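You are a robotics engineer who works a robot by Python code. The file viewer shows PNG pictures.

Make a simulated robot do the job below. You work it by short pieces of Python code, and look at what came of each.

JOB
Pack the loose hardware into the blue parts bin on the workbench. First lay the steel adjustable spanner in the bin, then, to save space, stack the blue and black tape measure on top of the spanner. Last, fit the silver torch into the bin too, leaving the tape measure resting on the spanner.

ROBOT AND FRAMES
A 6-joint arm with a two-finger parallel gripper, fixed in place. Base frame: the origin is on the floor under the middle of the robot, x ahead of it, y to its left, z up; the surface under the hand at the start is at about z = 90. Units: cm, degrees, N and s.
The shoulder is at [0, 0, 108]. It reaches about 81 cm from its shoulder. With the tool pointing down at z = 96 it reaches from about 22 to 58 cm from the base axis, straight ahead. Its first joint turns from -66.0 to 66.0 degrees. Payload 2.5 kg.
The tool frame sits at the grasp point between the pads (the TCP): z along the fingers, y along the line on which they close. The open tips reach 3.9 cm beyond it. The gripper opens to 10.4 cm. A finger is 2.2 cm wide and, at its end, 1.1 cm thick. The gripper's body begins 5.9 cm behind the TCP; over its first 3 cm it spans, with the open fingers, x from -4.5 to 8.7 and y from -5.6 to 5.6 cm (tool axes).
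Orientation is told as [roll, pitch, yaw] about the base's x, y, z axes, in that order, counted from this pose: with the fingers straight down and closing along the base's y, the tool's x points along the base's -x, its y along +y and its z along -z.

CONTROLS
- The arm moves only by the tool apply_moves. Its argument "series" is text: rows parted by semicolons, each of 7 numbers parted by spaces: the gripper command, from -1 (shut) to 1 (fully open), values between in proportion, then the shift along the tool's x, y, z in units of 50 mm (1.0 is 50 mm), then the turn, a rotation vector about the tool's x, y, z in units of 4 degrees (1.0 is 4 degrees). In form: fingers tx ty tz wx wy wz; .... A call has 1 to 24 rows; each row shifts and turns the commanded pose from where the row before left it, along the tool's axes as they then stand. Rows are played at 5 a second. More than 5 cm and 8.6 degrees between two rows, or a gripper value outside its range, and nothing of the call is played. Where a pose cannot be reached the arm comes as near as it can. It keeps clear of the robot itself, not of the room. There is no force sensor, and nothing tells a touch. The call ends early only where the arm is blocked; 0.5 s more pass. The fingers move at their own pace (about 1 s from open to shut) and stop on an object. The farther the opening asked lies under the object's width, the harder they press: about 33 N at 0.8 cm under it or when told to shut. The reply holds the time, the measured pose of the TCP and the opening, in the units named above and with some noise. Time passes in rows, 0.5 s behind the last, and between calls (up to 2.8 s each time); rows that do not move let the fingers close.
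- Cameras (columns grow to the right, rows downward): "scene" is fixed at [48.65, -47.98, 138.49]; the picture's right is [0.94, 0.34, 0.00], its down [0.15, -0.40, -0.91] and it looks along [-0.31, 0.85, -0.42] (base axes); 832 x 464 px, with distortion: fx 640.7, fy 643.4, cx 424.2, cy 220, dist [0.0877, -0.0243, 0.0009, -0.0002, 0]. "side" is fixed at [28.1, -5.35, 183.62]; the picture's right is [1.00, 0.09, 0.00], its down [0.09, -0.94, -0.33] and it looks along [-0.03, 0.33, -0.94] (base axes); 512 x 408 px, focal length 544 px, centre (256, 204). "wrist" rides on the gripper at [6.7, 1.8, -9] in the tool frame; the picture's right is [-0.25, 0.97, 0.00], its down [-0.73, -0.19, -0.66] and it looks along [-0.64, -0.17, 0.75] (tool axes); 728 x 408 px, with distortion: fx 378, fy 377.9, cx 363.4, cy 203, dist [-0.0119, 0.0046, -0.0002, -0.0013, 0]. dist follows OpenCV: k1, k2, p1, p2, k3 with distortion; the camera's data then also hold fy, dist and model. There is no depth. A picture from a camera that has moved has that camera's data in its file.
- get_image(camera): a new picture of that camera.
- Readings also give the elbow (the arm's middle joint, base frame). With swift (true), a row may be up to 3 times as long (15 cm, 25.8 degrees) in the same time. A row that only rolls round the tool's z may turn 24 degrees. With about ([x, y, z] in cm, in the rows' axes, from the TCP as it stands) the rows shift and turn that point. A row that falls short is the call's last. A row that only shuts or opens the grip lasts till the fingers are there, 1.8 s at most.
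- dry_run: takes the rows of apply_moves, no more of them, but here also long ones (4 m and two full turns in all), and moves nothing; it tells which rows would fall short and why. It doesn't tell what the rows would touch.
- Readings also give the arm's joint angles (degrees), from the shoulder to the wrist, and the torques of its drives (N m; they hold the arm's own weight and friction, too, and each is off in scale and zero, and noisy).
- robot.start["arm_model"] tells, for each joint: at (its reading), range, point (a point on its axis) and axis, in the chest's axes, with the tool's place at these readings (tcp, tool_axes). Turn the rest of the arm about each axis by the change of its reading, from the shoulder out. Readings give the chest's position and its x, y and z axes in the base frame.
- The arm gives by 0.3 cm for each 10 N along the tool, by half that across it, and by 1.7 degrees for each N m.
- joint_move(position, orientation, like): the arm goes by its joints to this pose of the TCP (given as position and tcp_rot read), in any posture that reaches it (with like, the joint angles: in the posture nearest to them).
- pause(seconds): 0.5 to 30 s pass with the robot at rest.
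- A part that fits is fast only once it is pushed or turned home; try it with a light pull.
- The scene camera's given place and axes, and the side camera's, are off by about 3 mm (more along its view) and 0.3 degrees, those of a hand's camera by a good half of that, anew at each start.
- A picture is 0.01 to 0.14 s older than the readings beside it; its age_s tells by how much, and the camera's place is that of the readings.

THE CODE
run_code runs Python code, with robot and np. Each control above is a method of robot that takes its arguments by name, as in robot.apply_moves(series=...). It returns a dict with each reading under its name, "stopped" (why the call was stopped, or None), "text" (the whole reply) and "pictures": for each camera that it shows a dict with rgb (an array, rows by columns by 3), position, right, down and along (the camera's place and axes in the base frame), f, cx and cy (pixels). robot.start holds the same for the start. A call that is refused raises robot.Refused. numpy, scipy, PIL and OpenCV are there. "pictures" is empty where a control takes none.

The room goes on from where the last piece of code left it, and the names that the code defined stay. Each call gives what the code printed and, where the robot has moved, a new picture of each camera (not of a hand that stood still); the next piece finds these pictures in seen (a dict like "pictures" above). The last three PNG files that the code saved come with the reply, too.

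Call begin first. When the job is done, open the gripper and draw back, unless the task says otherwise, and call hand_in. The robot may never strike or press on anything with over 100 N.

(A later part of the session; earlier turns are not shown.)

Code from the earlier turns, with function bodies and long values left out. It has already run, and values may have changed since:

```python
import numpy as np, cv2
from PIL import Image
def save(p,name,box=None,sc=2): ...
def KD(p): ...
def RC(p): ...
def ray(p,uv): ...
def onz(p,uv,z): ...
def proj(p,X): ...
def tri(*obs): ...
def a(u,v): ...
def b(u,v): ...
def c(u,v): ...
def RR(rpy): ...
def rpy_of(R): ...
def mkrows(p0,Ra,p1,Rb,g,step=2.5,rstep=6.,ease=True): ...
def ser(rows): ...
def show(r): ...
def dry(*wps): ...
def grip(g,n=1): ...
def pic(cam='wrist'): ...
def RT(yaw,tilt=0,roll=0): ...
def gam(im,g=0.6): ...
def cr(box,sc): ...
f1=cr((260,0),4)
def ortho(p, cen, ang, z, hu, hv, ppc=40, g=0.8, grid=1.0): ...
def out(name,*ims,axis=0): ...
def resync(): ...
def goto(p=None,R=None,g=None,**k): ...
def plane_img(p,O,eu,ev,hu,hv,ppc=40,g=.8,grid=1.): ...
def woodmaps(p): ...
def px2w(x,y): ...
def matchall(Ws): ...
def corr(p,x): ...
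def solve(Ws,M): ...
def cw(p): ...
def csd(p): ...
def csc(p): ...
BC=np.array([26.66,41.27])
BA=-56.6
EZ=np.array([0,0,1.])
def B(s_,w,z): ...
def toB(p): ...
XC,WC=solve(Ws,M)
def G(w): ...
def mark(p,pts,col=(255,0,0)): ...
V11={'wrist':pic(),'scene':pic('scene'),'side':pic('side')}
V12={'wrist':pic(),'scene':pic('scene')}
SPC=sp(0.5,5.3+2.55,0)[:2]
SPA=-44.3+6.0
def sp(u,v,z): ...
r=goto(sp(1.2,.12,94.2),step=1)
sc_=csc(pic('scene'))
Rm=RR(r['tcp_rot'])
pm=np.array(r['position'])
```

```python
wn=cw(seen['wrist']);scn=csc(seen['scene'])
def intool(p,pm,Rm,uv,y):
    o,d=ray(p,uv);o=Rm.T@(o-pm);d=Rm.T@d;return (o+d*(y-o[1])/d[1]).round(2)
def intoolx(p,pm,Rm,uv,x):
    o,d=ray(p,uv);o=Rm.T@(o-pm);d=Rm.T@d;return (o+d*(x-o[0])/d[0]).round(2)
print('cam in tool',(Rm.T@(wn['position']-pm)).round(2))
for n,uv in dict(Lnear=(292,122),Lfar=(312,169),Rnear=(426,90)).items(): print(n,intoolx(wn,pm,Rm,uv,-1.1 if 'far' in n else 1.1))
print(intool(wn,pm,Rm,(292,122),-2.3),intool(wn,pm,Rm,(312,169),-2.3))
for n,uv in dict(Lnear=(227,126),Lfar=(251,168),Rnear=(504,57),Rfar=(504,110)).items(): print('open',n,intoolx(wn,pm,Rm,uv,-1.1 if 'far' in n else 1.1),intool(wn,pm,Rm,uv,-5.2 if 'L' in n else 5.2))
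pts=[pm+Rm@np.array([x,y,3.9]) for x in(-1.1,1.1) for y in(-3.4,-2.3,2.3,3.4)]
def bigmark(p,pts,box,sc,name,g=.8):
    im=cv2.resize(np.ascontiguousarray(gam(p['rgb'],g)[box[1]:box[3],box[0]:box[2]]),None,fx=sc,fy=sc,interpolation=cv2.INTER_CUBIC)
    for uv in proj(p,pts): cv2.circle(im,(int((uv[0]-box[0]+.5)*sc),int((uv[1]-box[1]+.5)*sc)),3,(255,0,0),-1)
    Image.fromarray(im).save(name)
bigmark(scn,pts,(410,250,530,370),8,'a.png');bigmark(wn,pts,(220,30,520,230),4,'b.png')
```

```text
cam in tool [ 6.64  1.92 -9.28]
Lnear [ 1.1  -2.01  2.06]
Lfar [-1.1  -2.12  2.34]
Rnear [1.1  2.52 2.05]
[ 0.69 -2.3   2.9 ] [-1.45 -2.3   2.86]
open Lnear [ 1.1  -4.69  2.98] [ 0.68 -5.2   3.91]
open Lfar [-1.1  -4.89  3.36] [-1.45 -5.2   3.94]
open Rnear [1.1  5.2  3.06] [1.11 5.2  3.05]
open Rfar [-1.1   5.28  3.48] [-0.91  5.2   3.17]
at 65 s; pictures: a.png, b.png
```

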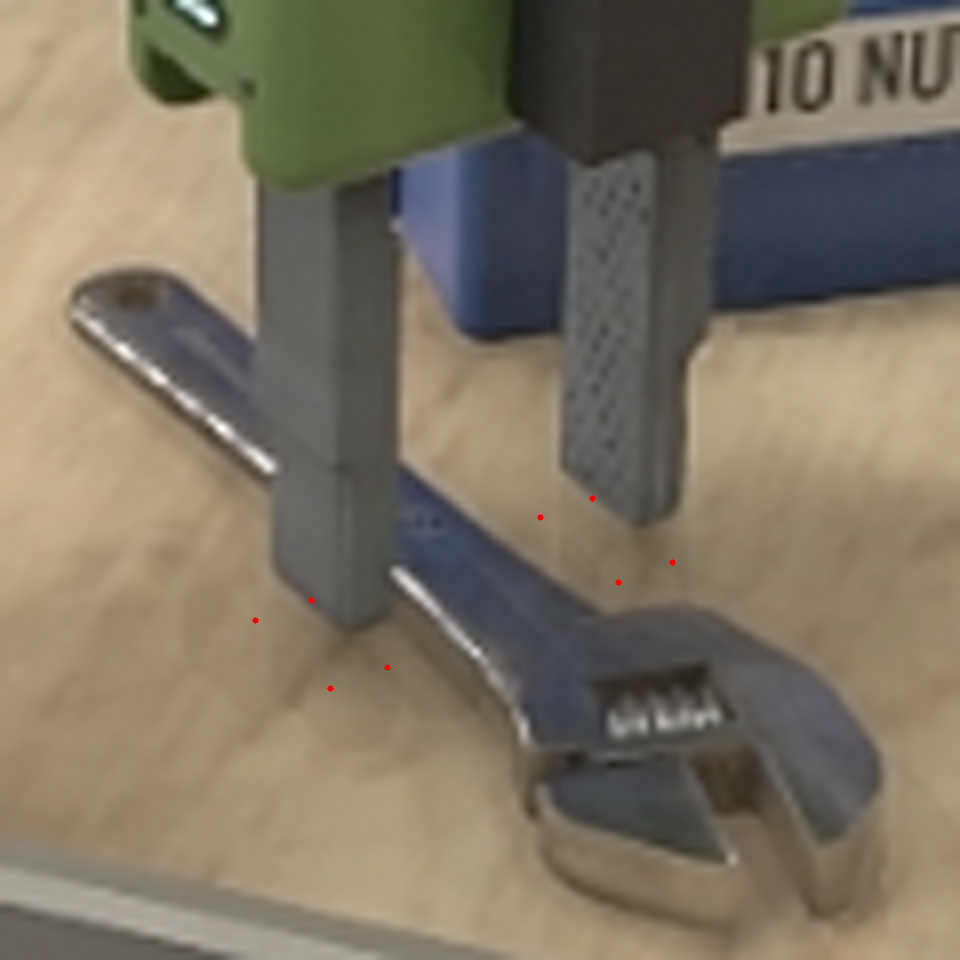

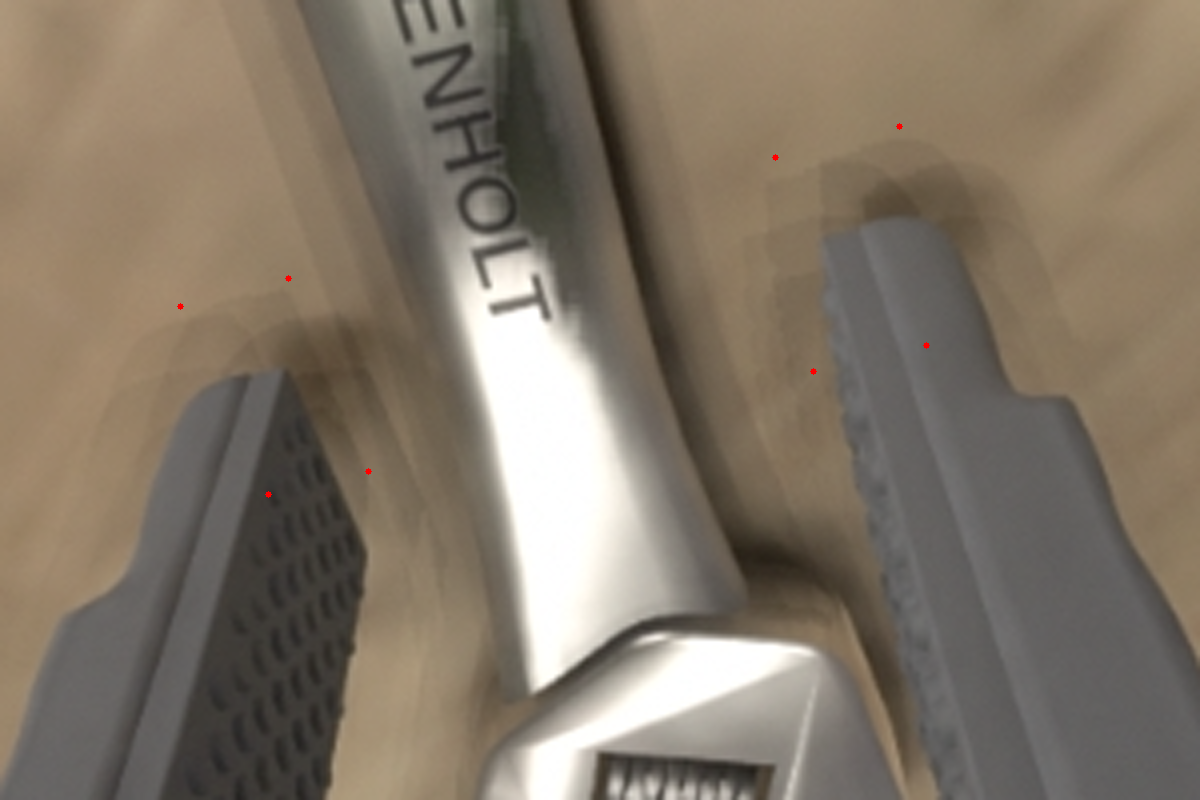

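```python
r=goto(sp(1.2,.12,100),step=2,quiet=True)
r=goto([30,17,108],RT(-74,0),quiet=True)
ims=[];wims=[];TIP={}
for wd in (10.41,7.5,4.6,3.0,1.8,0.0):
    r=grip(G(wd),3)
    Rm=RR(r['tcp_rot']);pm=np.array(r['position'])
    sc_=csc(pic('scene'));TIP[wd]=(r,sc_,cw(pic()))
    ims.append(plane_img(sc_,pm-1.1*Rm[:,0],Rm[:,1],-Rm[:,2],7.5,6.5,40))
out('a.png',np.concatenate(ims[:3],1),np.concatenate(ims[3:],1))
```

```text
t 70.2 pos [30.16, 17.07, 107.92] rot [0.2, 0.2, -73.9] w 10.38 stopped None
   q [-29.4, 12.4, 0.0, 107.1, -19.4, 70.9, 83.5] tq [-0.36, -7.35, 0.03, -4.12, 0.01, -0.03, -0.04]
t 71.4 pos [30.16, 17.07, 107.92] rot [0.2, 0.2, -73.9] w 7.48 stopped None
   q [-29.4, 12.4, 0.0, 107.1, -19.4, 70.9, 83.5] tq [-0.34, -7.23, 0.01, -4.29, 0.01, -0.01, -0.06]
t 72.6 pos [30.16, 17.07, 107.92] rot [0.2, 0.2, -73.9] w 4.56 stopped None
   q [-29.4, 12.4, 0.0, 107.1, -19.4, 70.9, 83.5] tq [-0.45, -7.19, 0.08, -4.23, 0.01, -0.04, -0.06]
t 73.8 pos [30.16, 17.06, 107.92] rot [0.2, 0.2, -73.9] w 2.95 stopped None
   q [-29.4, 12.4, 0.0, 107.1, -19.4, 70.9, 83.5] tq [-0.37, -7.3, 0.07, -4.32, 0.02, -0.01, -0.06]
t 74.8 pos [30.16, 17.06, 107.92] rot [0.2, 0.2, -73.9] w 1.75 stopped None
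   q [-29.4, 12.4, 0.0, 107.1, -19.4, 70.9, 83.5] tq [-0.49, -7.32, -0.02, -4.27, 0.03, -0.02, -0.06]
t 75.8 pos [30.16, 17.07, 107.92] rot [0.2, 0.2, -73.9] w 0.0 stopped None
   q [-29.4, 12.4, 0.0, 107.1, -19.4, 70.9, 83.5] tq [-0.35, -7.23, 0.12, -4.25, 0.02, -0.01, -0.06]
at 76 s; pictures: scene, wrist, side, a.png
```

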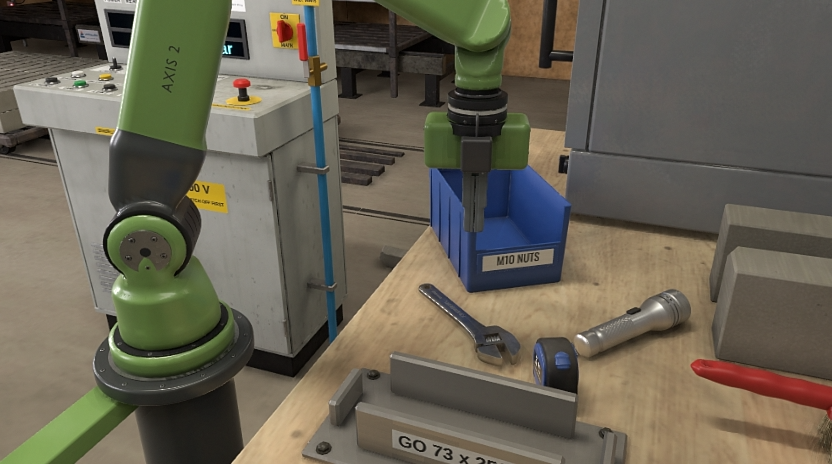

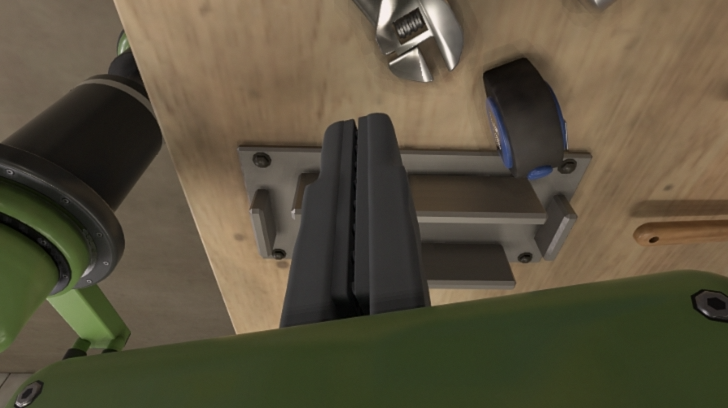

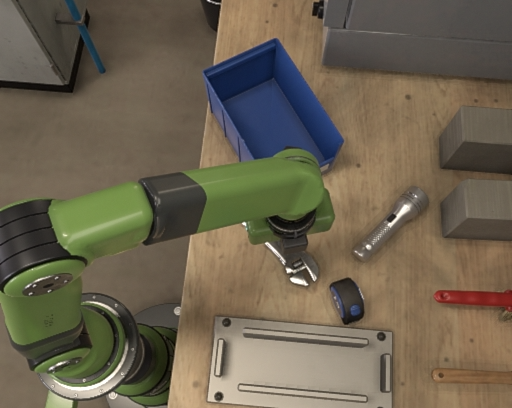

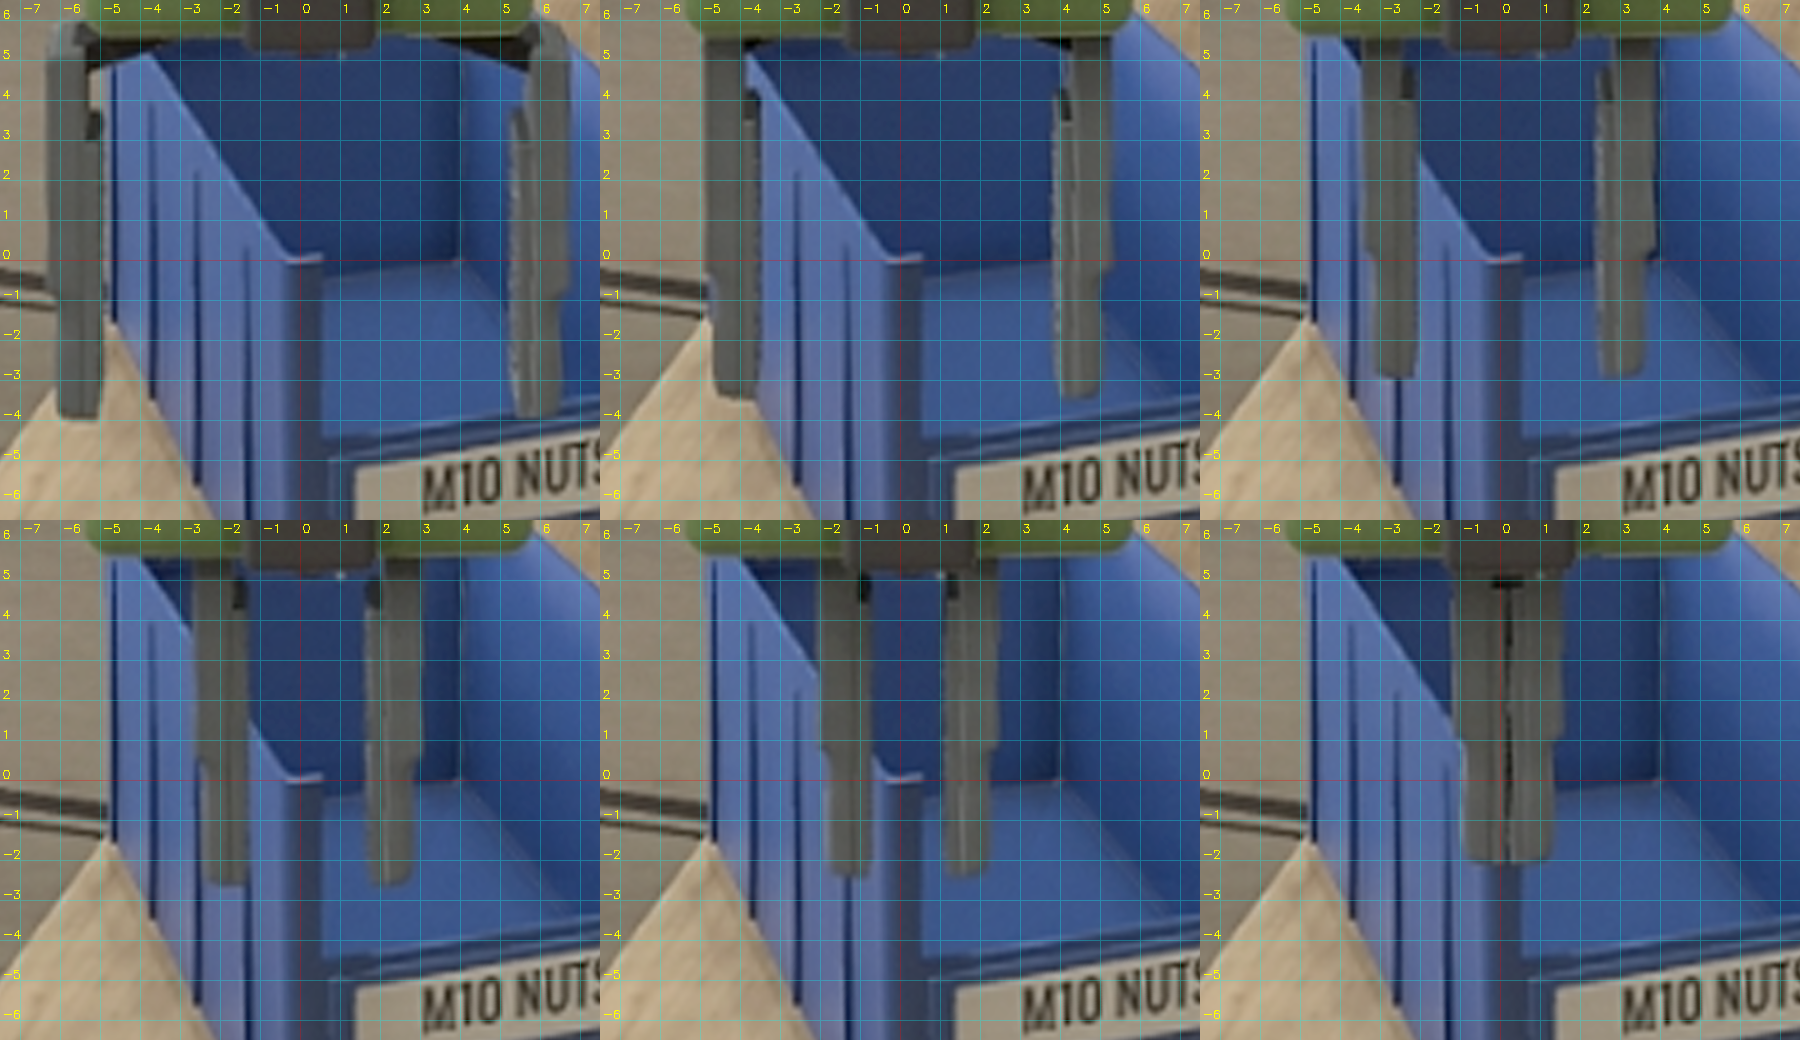

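```python
def reach(w): return 2.08+0.176*w
r=goto(sp(1.2,.12,107),RT(SPA,0),g=G(3.0),quiet=True)
r=goto(sp(1.2,.12,95),step=2)
def rel(p):
    t=np.radians(SPA);d=np.array(p[:2])-SPC;return np.array([d@[np.cos(t),np.sin(t)],d@[-np.sin(t),np.cos(t)],p[2]]).round(2)
print(rel(r['position']))
out('a.png',ortho(cw(pic()),SPC,SPA,90.95,12,5,50))
```

```text
t 80.2 pos [29.18, 20.21, 94.78] rot [0.2, 0.0, -38.5] w 3.0 stopped None
   q [-34.6, 27.4, 0.0, 117.1, -10.5, 40.9, 62.3] tq [-0.47, -8.49, -0.03, -2.78, 0.08, -0.08, -0.02]
   err [ 0.02  0.09 -0.22] [ 0.16 -0.12 -0.2 ]
[ 1.16  0.21 94.78]
at 80 s; pictures: scene, wrist, side, a.png
```

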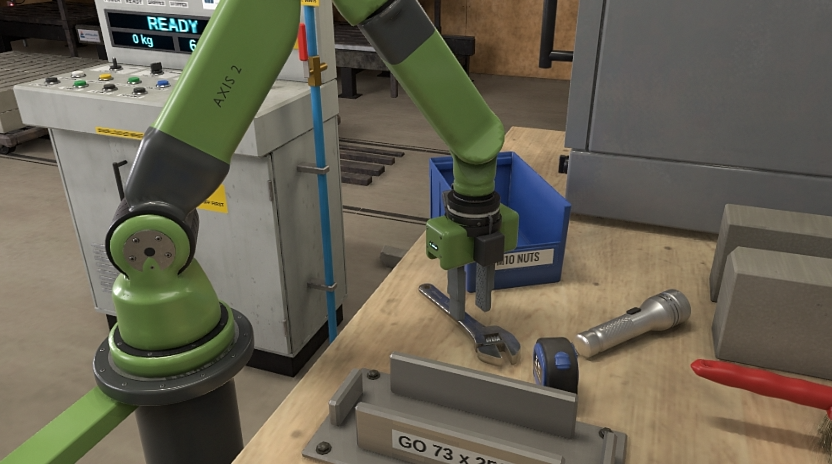

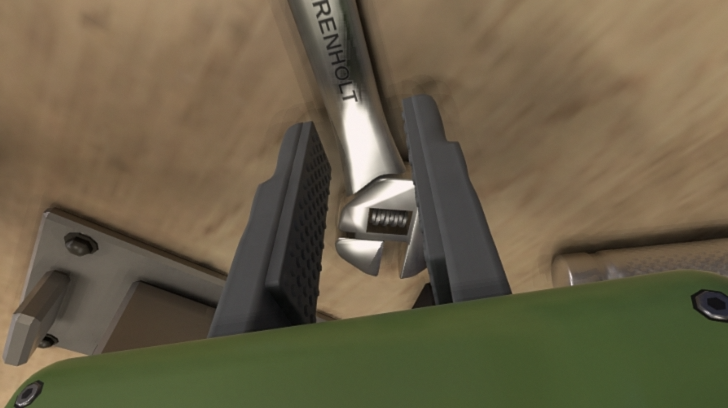

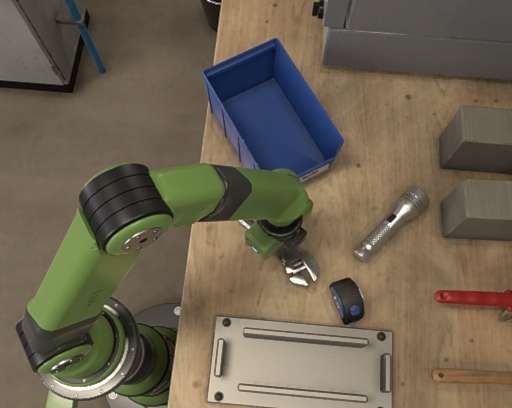

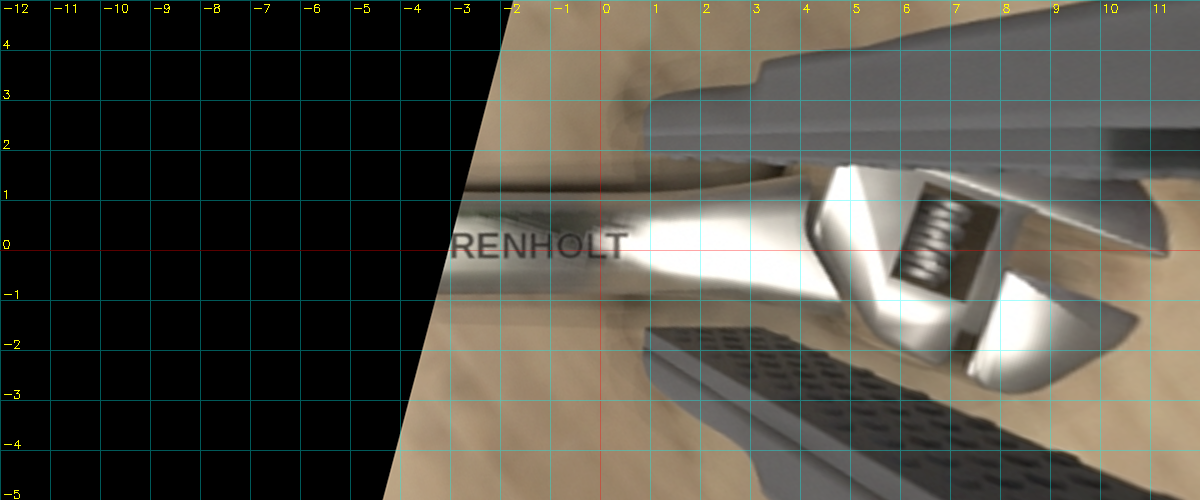

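```python
r=goto(sp(0.7,0.0,94.5),step=1,quiet=True)
r=goto(sp(0.7,0.0,92.9),step=.6)
print(rel(r['position']))
Rm=RR(r['tcp_rot']);pm=np.array(r['position'])
pts=[pm+Rm@np.array([x,y,reach(3.0)]) for x in(-1.1,1.1) for y in(-2.6,-1.5,1.5,2.6)]
pts2=[np.r_[p_[:2],89.95] for p_ in pts]
bigmark(csc(pic('scene')),pts2,(410,250,530,370),8,'a.png');bigmark(cw(pic()),pts2,(220,30,520,230),4,'b.png')
```

```text
t 82.2 pos [28.83, 20.49, 92.6] rot [0.2, 0.0, -38.5] w 3.0 stopped None
   q [-35.3, 30.1, 0.0, 118.5, -9.2, 36.2, 64.3] tq [-0.51, -8.48, 0.13, -2.62, 0.07, -0.09, 0.0]
   err [ 0.14  0.15 -0.3 ] [ 0.16 -0.12 -0.2 ]
[ 0.71  0.21 92.6 ]
at 82 s; pictures: scene, wrist, side, a.png, b.png
```

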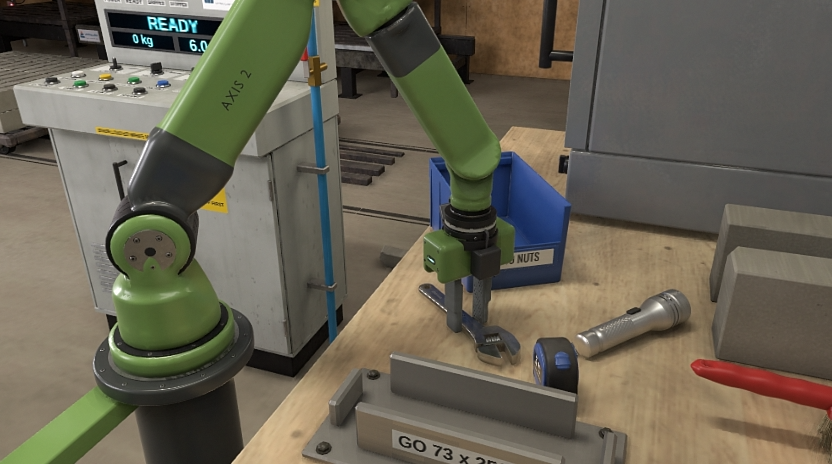

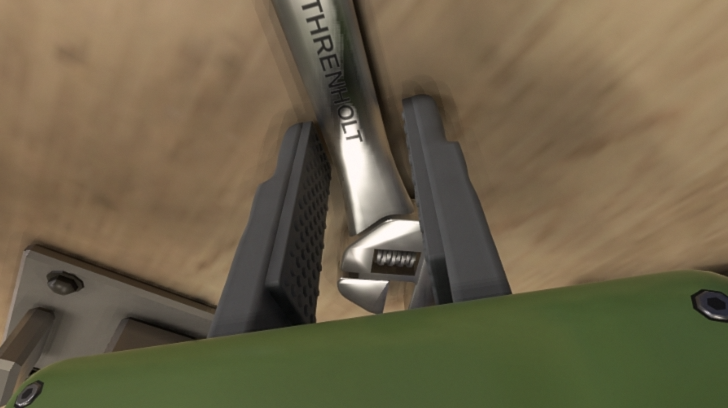

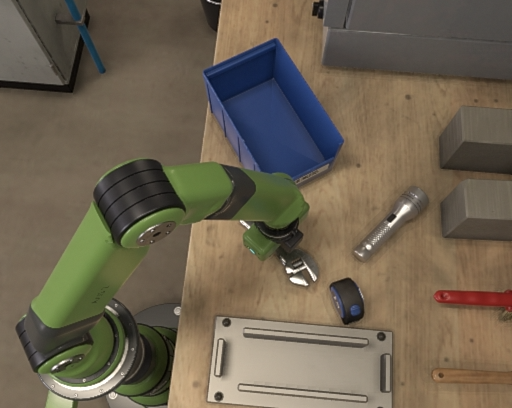

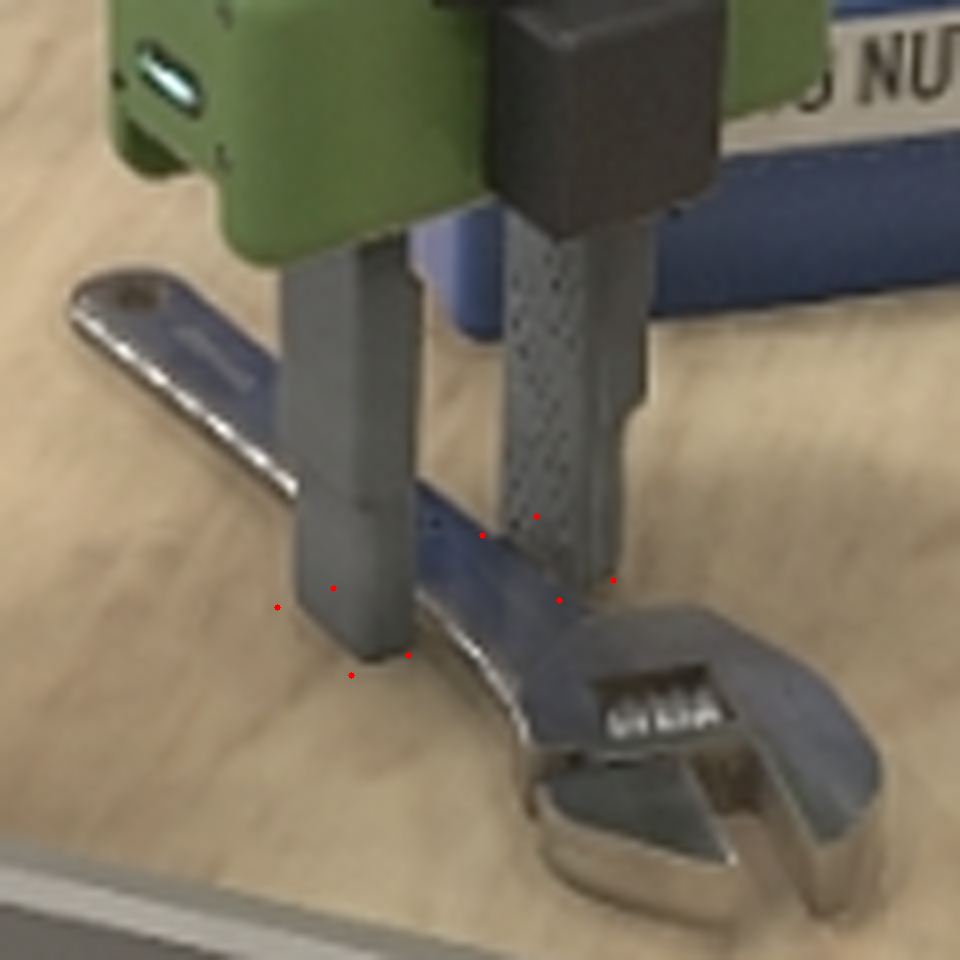

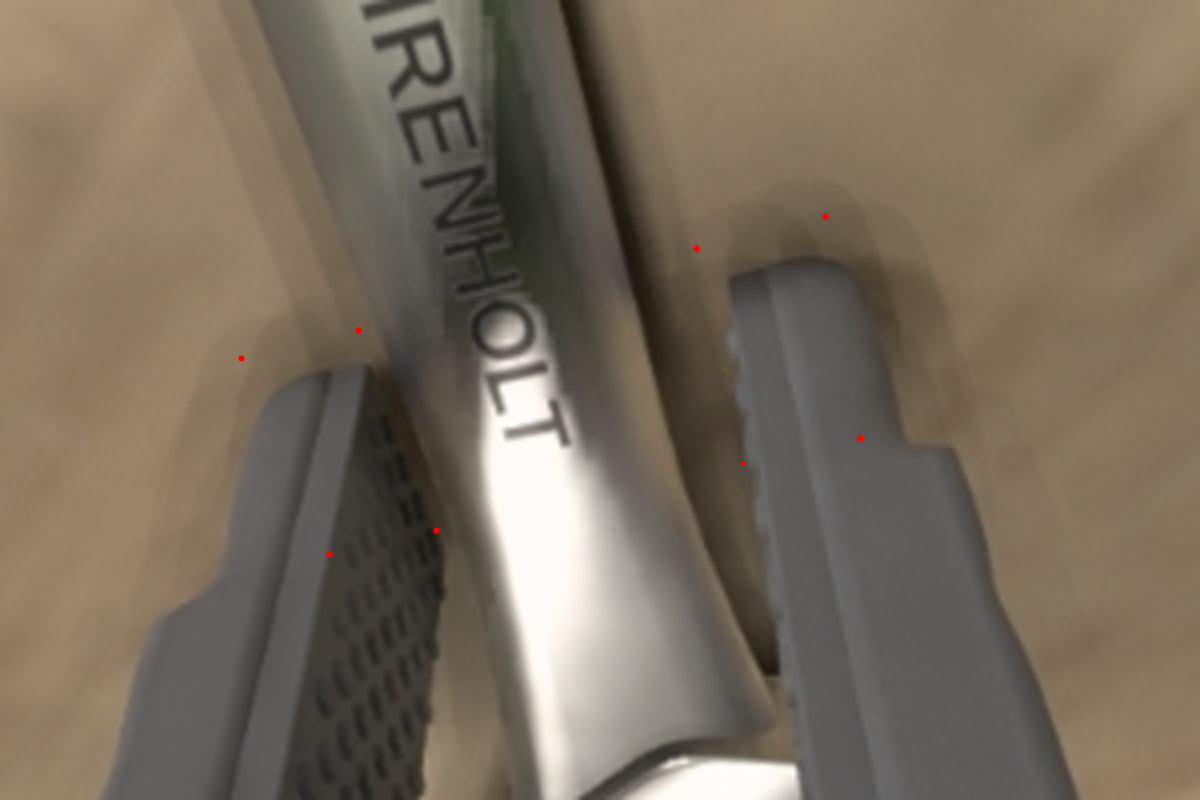

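```python
r=goto(sp(0.7,-0.25,92.9),step=.6); print(rel(r['position']))
r=grip(G(2.3),1)
r=grip(-1,3); print(rel(r['position']))
GR={'r':r,'w':cw(pic())}
r=goto(sp(0.7,-0.25,96),step=.7)
GR['r1']=r;GR['w1']=cw(pic())
out('a.png',GR['w']['rgb'],GR['w1']['rgb'])
save(pic('scene'),'b.png',(390,220,560,390),6)
```

```text
t 82.7 pos [28.6, 20.15, 92.83] rot [0.2, 0.0, -38.5] w 3.0 stopped None
   q [-35.1, 29.7, 0.0, 119.0, -9.1, 36.0, 64.1] tq [-0.07, -9.1, 0.07, -2.54, 0.08, -0.11, -0.09]
   err [ 0.07  0.01 -0.07] [ 0.16 -0.12 -0.2 ]
[ 0.74 -0.2  92.83]
t 83.3 pos [28.61, 20.14, 92.84] rot [0.2, 0.0, -38.5] w 2.26 stopped None
   q [-35.1, 29.7, 0.0, 119.1, -9.1, 36.0, 64.1] tq [-0.41, -8.71, 0.01, -2.69, 0.0, -0.02, -0.04]
t 84.5 pos [28.61, 20.14, 92.82] rot [0.2, 0.1, -38.3] w 2.2 stopped None
   q [-35.1, 29.7, 0.0, 119.1, -9.1, 35.9, 64.1] tq [-0.41, -8.85, 0.03, -2.9, 0.04, -0.02, -0.03]
[ 0.76 -0.2  92.82]
t 86.4 pos [28.65, 20.31, 95.86] rot [0.2, 0.1, -38.3] w 2.2 stopped None
   q [-35.2, 25.4, 0.0, 117.6, -10.9, 42.7, 62.4] tq [-0.82, -9.7, 0.0, -3.68, -0.06, -0.01, -0.01]
   err [ 0.12  0.17 -0.14] [ 0.22 -0.05 -0.  ]
at 86 s; pictures: scene, wrist, side, a.png, b.png
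```

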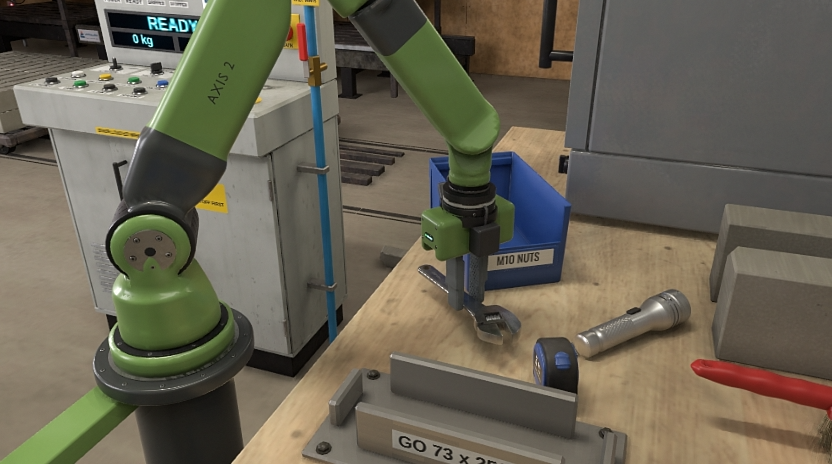

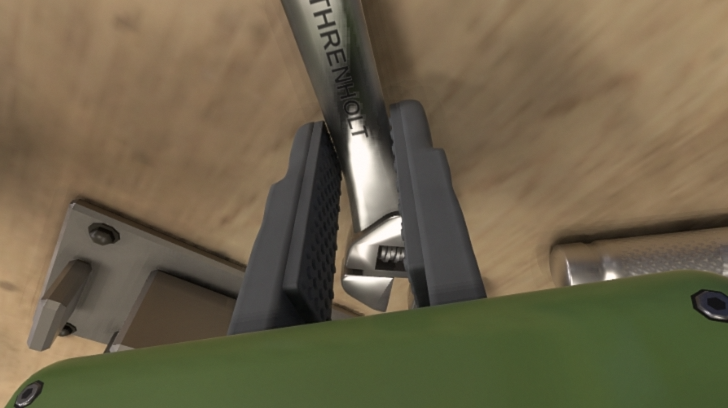

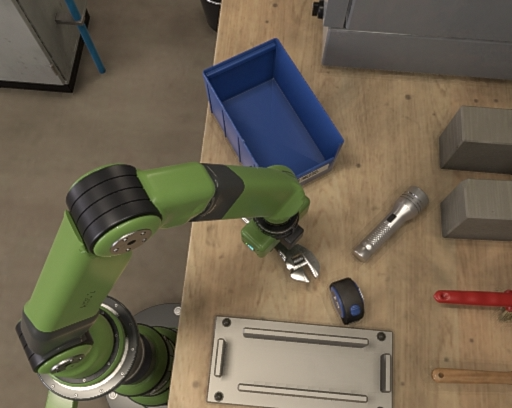

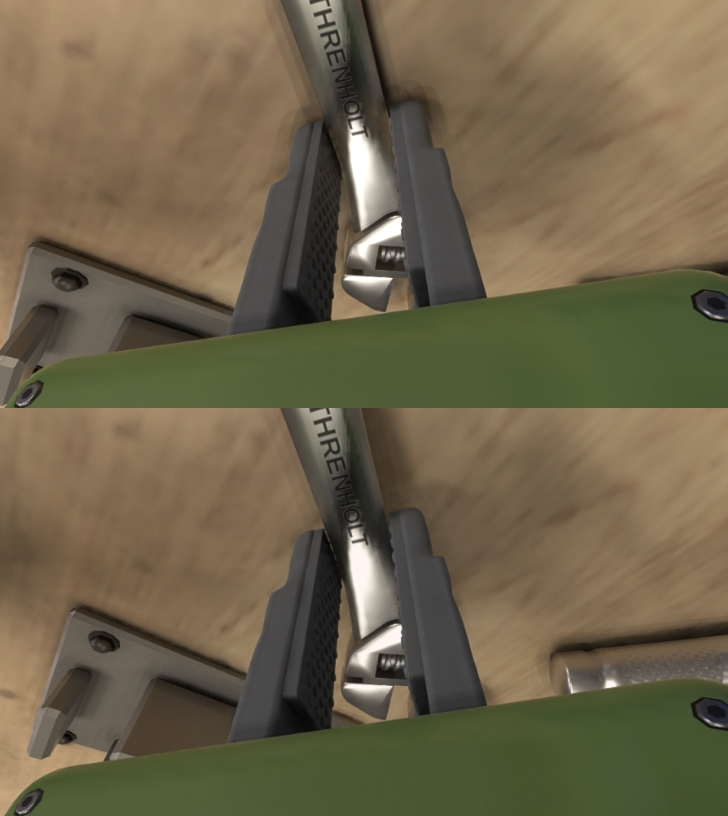

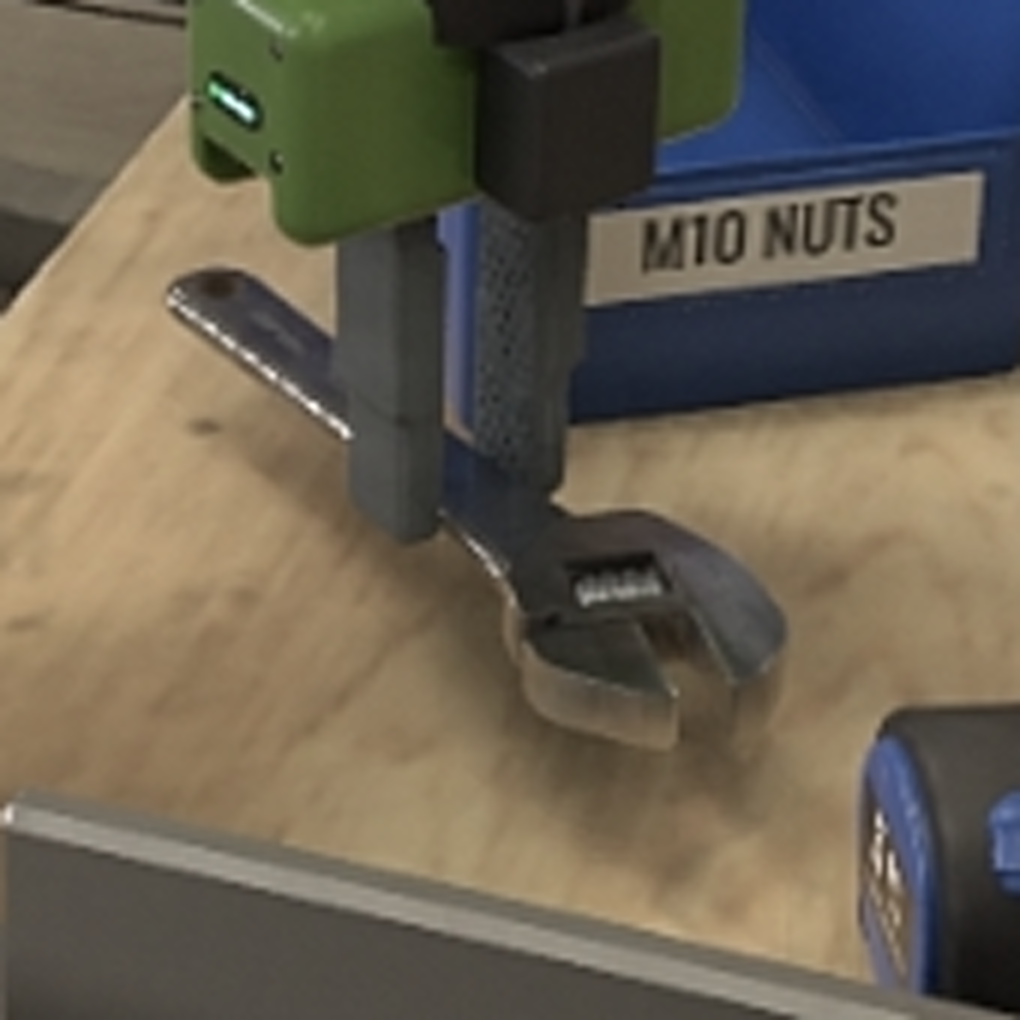

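```python
r=goto(sp(0.7,-0.25,109),step=1.5,quiet=True)
r=goto(B(1.6,-1.5,109),RT(BA,0),step=1.5,rstep=3)
print(toB(r['position']))
H1={'r':r,'w':cw(pic()),'sc':csc(pic('scene')),'sd':csd(pic('side'))}
def toolview(p,r,zt,hu=12,hv=4,ppc=50):
    Rm=RR(r['tcp_rot']);pm=np.array(r['position'])
    return plane_img(p,pm+zt*Rm[:,2],-Rm[:,0],Rm[:,1],hu,hv,ppc)
out('a.png',toolview(GR['w'],GR['r'],1.8),*[toolview(H1[k],r,1.8) for k in('w','sc','sd')])
```

```text
t 92.8 pos [26.35, 39.31, 108.95] rot [0.2, -0.1, -56.4] w 2.2 stopped None
   q [-56.3, 33.3, 0.0, 71.6, -26.4, 89.2, 86.5] tq [-0.48, -11.96, 0.14, -5.44, -0.05, 0.02, -0.09]
   err [ 0.06  0.2  -0.05] [ 0.03 -0.22  0.2 ]
[  1.47  -1.34 108.95]
at 93 s; pictures: scene, wrist, side, a.png
```

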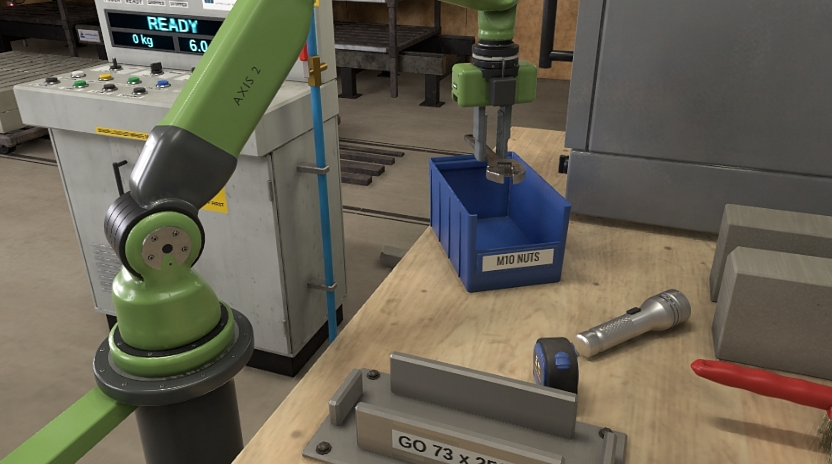

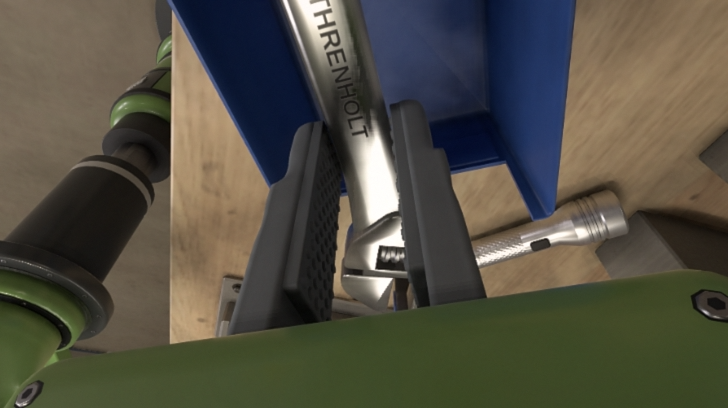

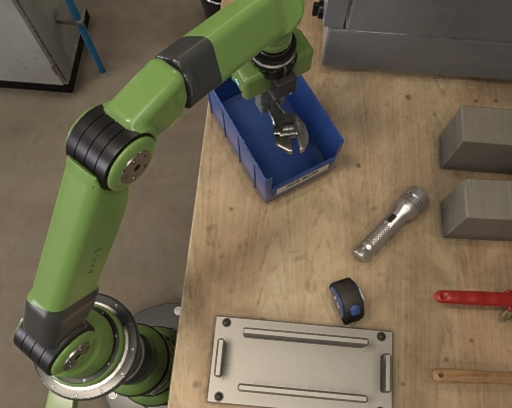

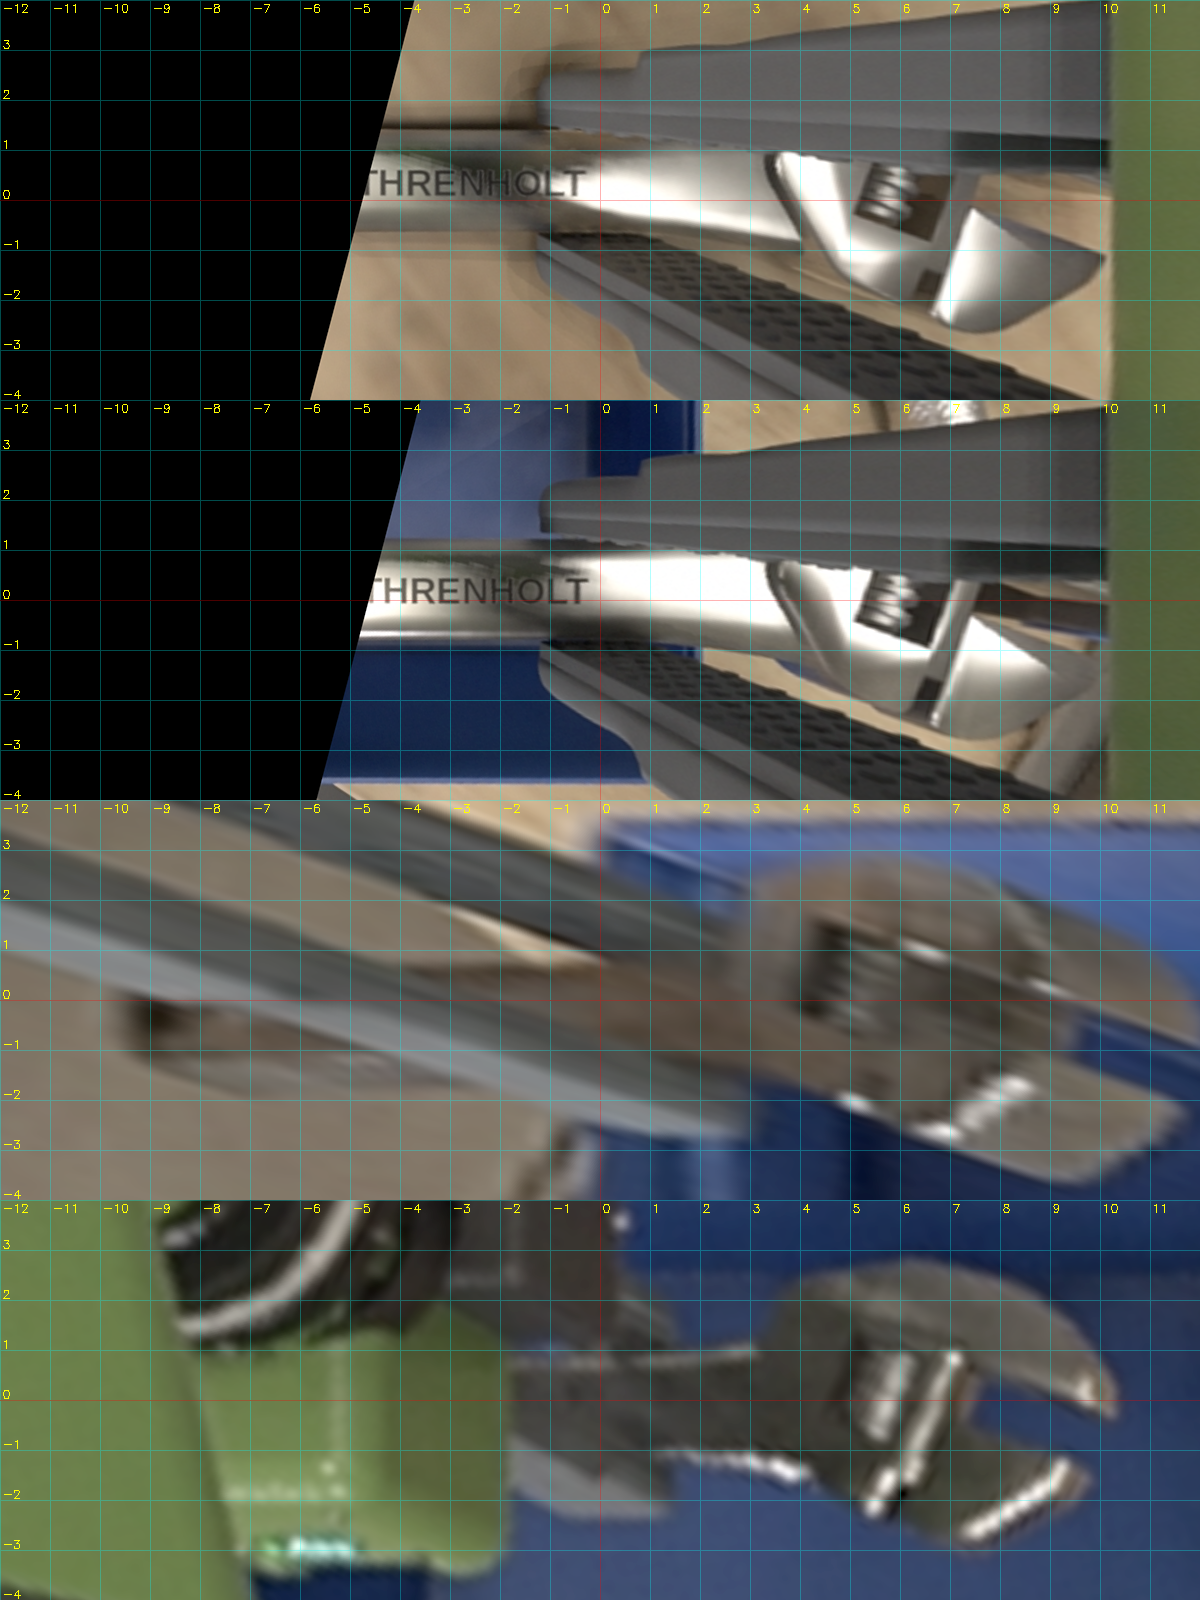

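```python
W1=WC['V1'];SDc=WC['SD'];SCc=WC['SC'];W0c=WC['W0']
print('nr_in',toB(tri((W1,f1(1043,1147)),(SCc,a(674,262)))[0]),'nl_in',toB(tri((W1,f1(402,1246)),(SCc,a(410,284)),(W0c,c(820,223)))[0]))
print('far right top',toB(tri((SCc,a(519,95)),(SDc,b(427,73)))[0]))
print('far right floor',toB(tri((SCc,a(502,289)),(SDc,b(413,233)),(W1,f1(779,133)))[0]))
out('a.png',*[np.concatenate([ortho(p,BC,BA,z,13,9,35,.6) for z in (102.35,90.35)],1) for p in (H1['w'],WC['V1'])])
```

```text
nr_in [ 11.76   6.25 102.23] nl_in [ 11.65  -6.39 102.37]
far right top [-11.4    7.23 102.39]
far right floor [-10.93   6.7   90.57]
at 93 s; pictures: a.png
```

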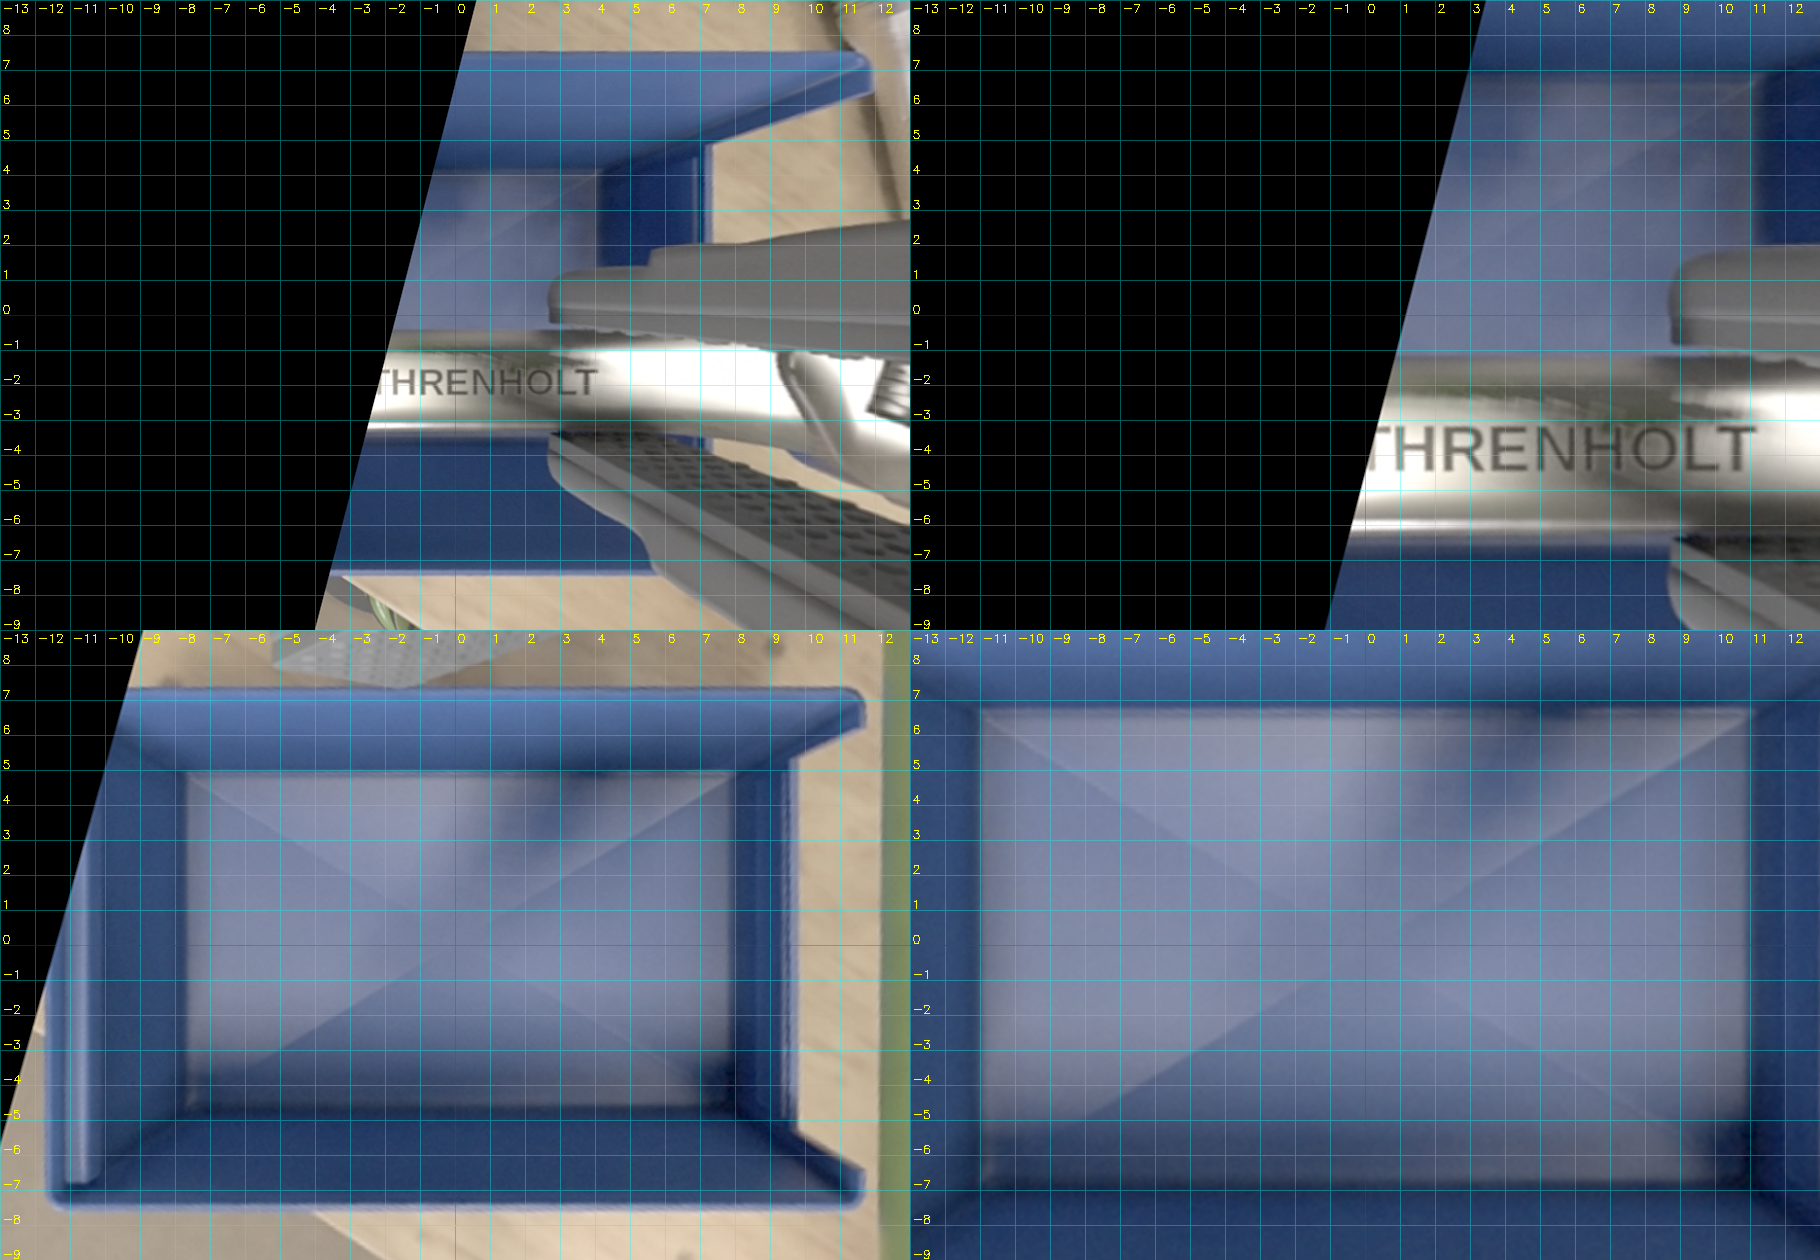

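```python
RS=RT(BA,0,9)
r=goto(B(1.8,-2.1,107),RS,step=1.5,rstep=3,quiet=True)
r=goto(B(1.8,-2.1,101.2),RS,step=1.0);print(toB(r['position']))
r=goto(B(0.45,-2.1,100.9),RS,step=.6);print(toB(r['position']))
save(pic('scene'),'a.png',(410,90,600,300),5)
save(pic('side'),'b.png',(190,20,360,210),5)
```

```text
t 96.7 pos [25.96, 38.65, 101.21] rot [-8.8, 0.0, -56.4] w 2.2 stopped None
   q [-54.7, 41.8, 0.0, 73.4, -22.0, 87.0, 84.5] tq [0.06, -13.48, -0.04, -4.66, 0.02, 0.24, -0.1]
   err [0.06 0.04 0.01] [ 0.11 -0.17  0.2 ]
[  1.8   -2.03 101.21]
t 98.2 pos [25.43, 39.77, 100.82] rot [-8.8, 0.0, -56.4] w 2.2 stopped None
   q [-56.0, 43.0, 0.0, 71.7, -22.0, 87.4, 85.6] tq [-0.58, -12.91, 0.1, -4.95, 0.0, 0.28, -0.06]
   err [ 0.28  0.03 -0.08] [ 0.11 -0.17  0.2 ]
[  0.58  -1.85 100.82]
at 98 s; pictures: scene, wrist, side, a.png, b.png
```

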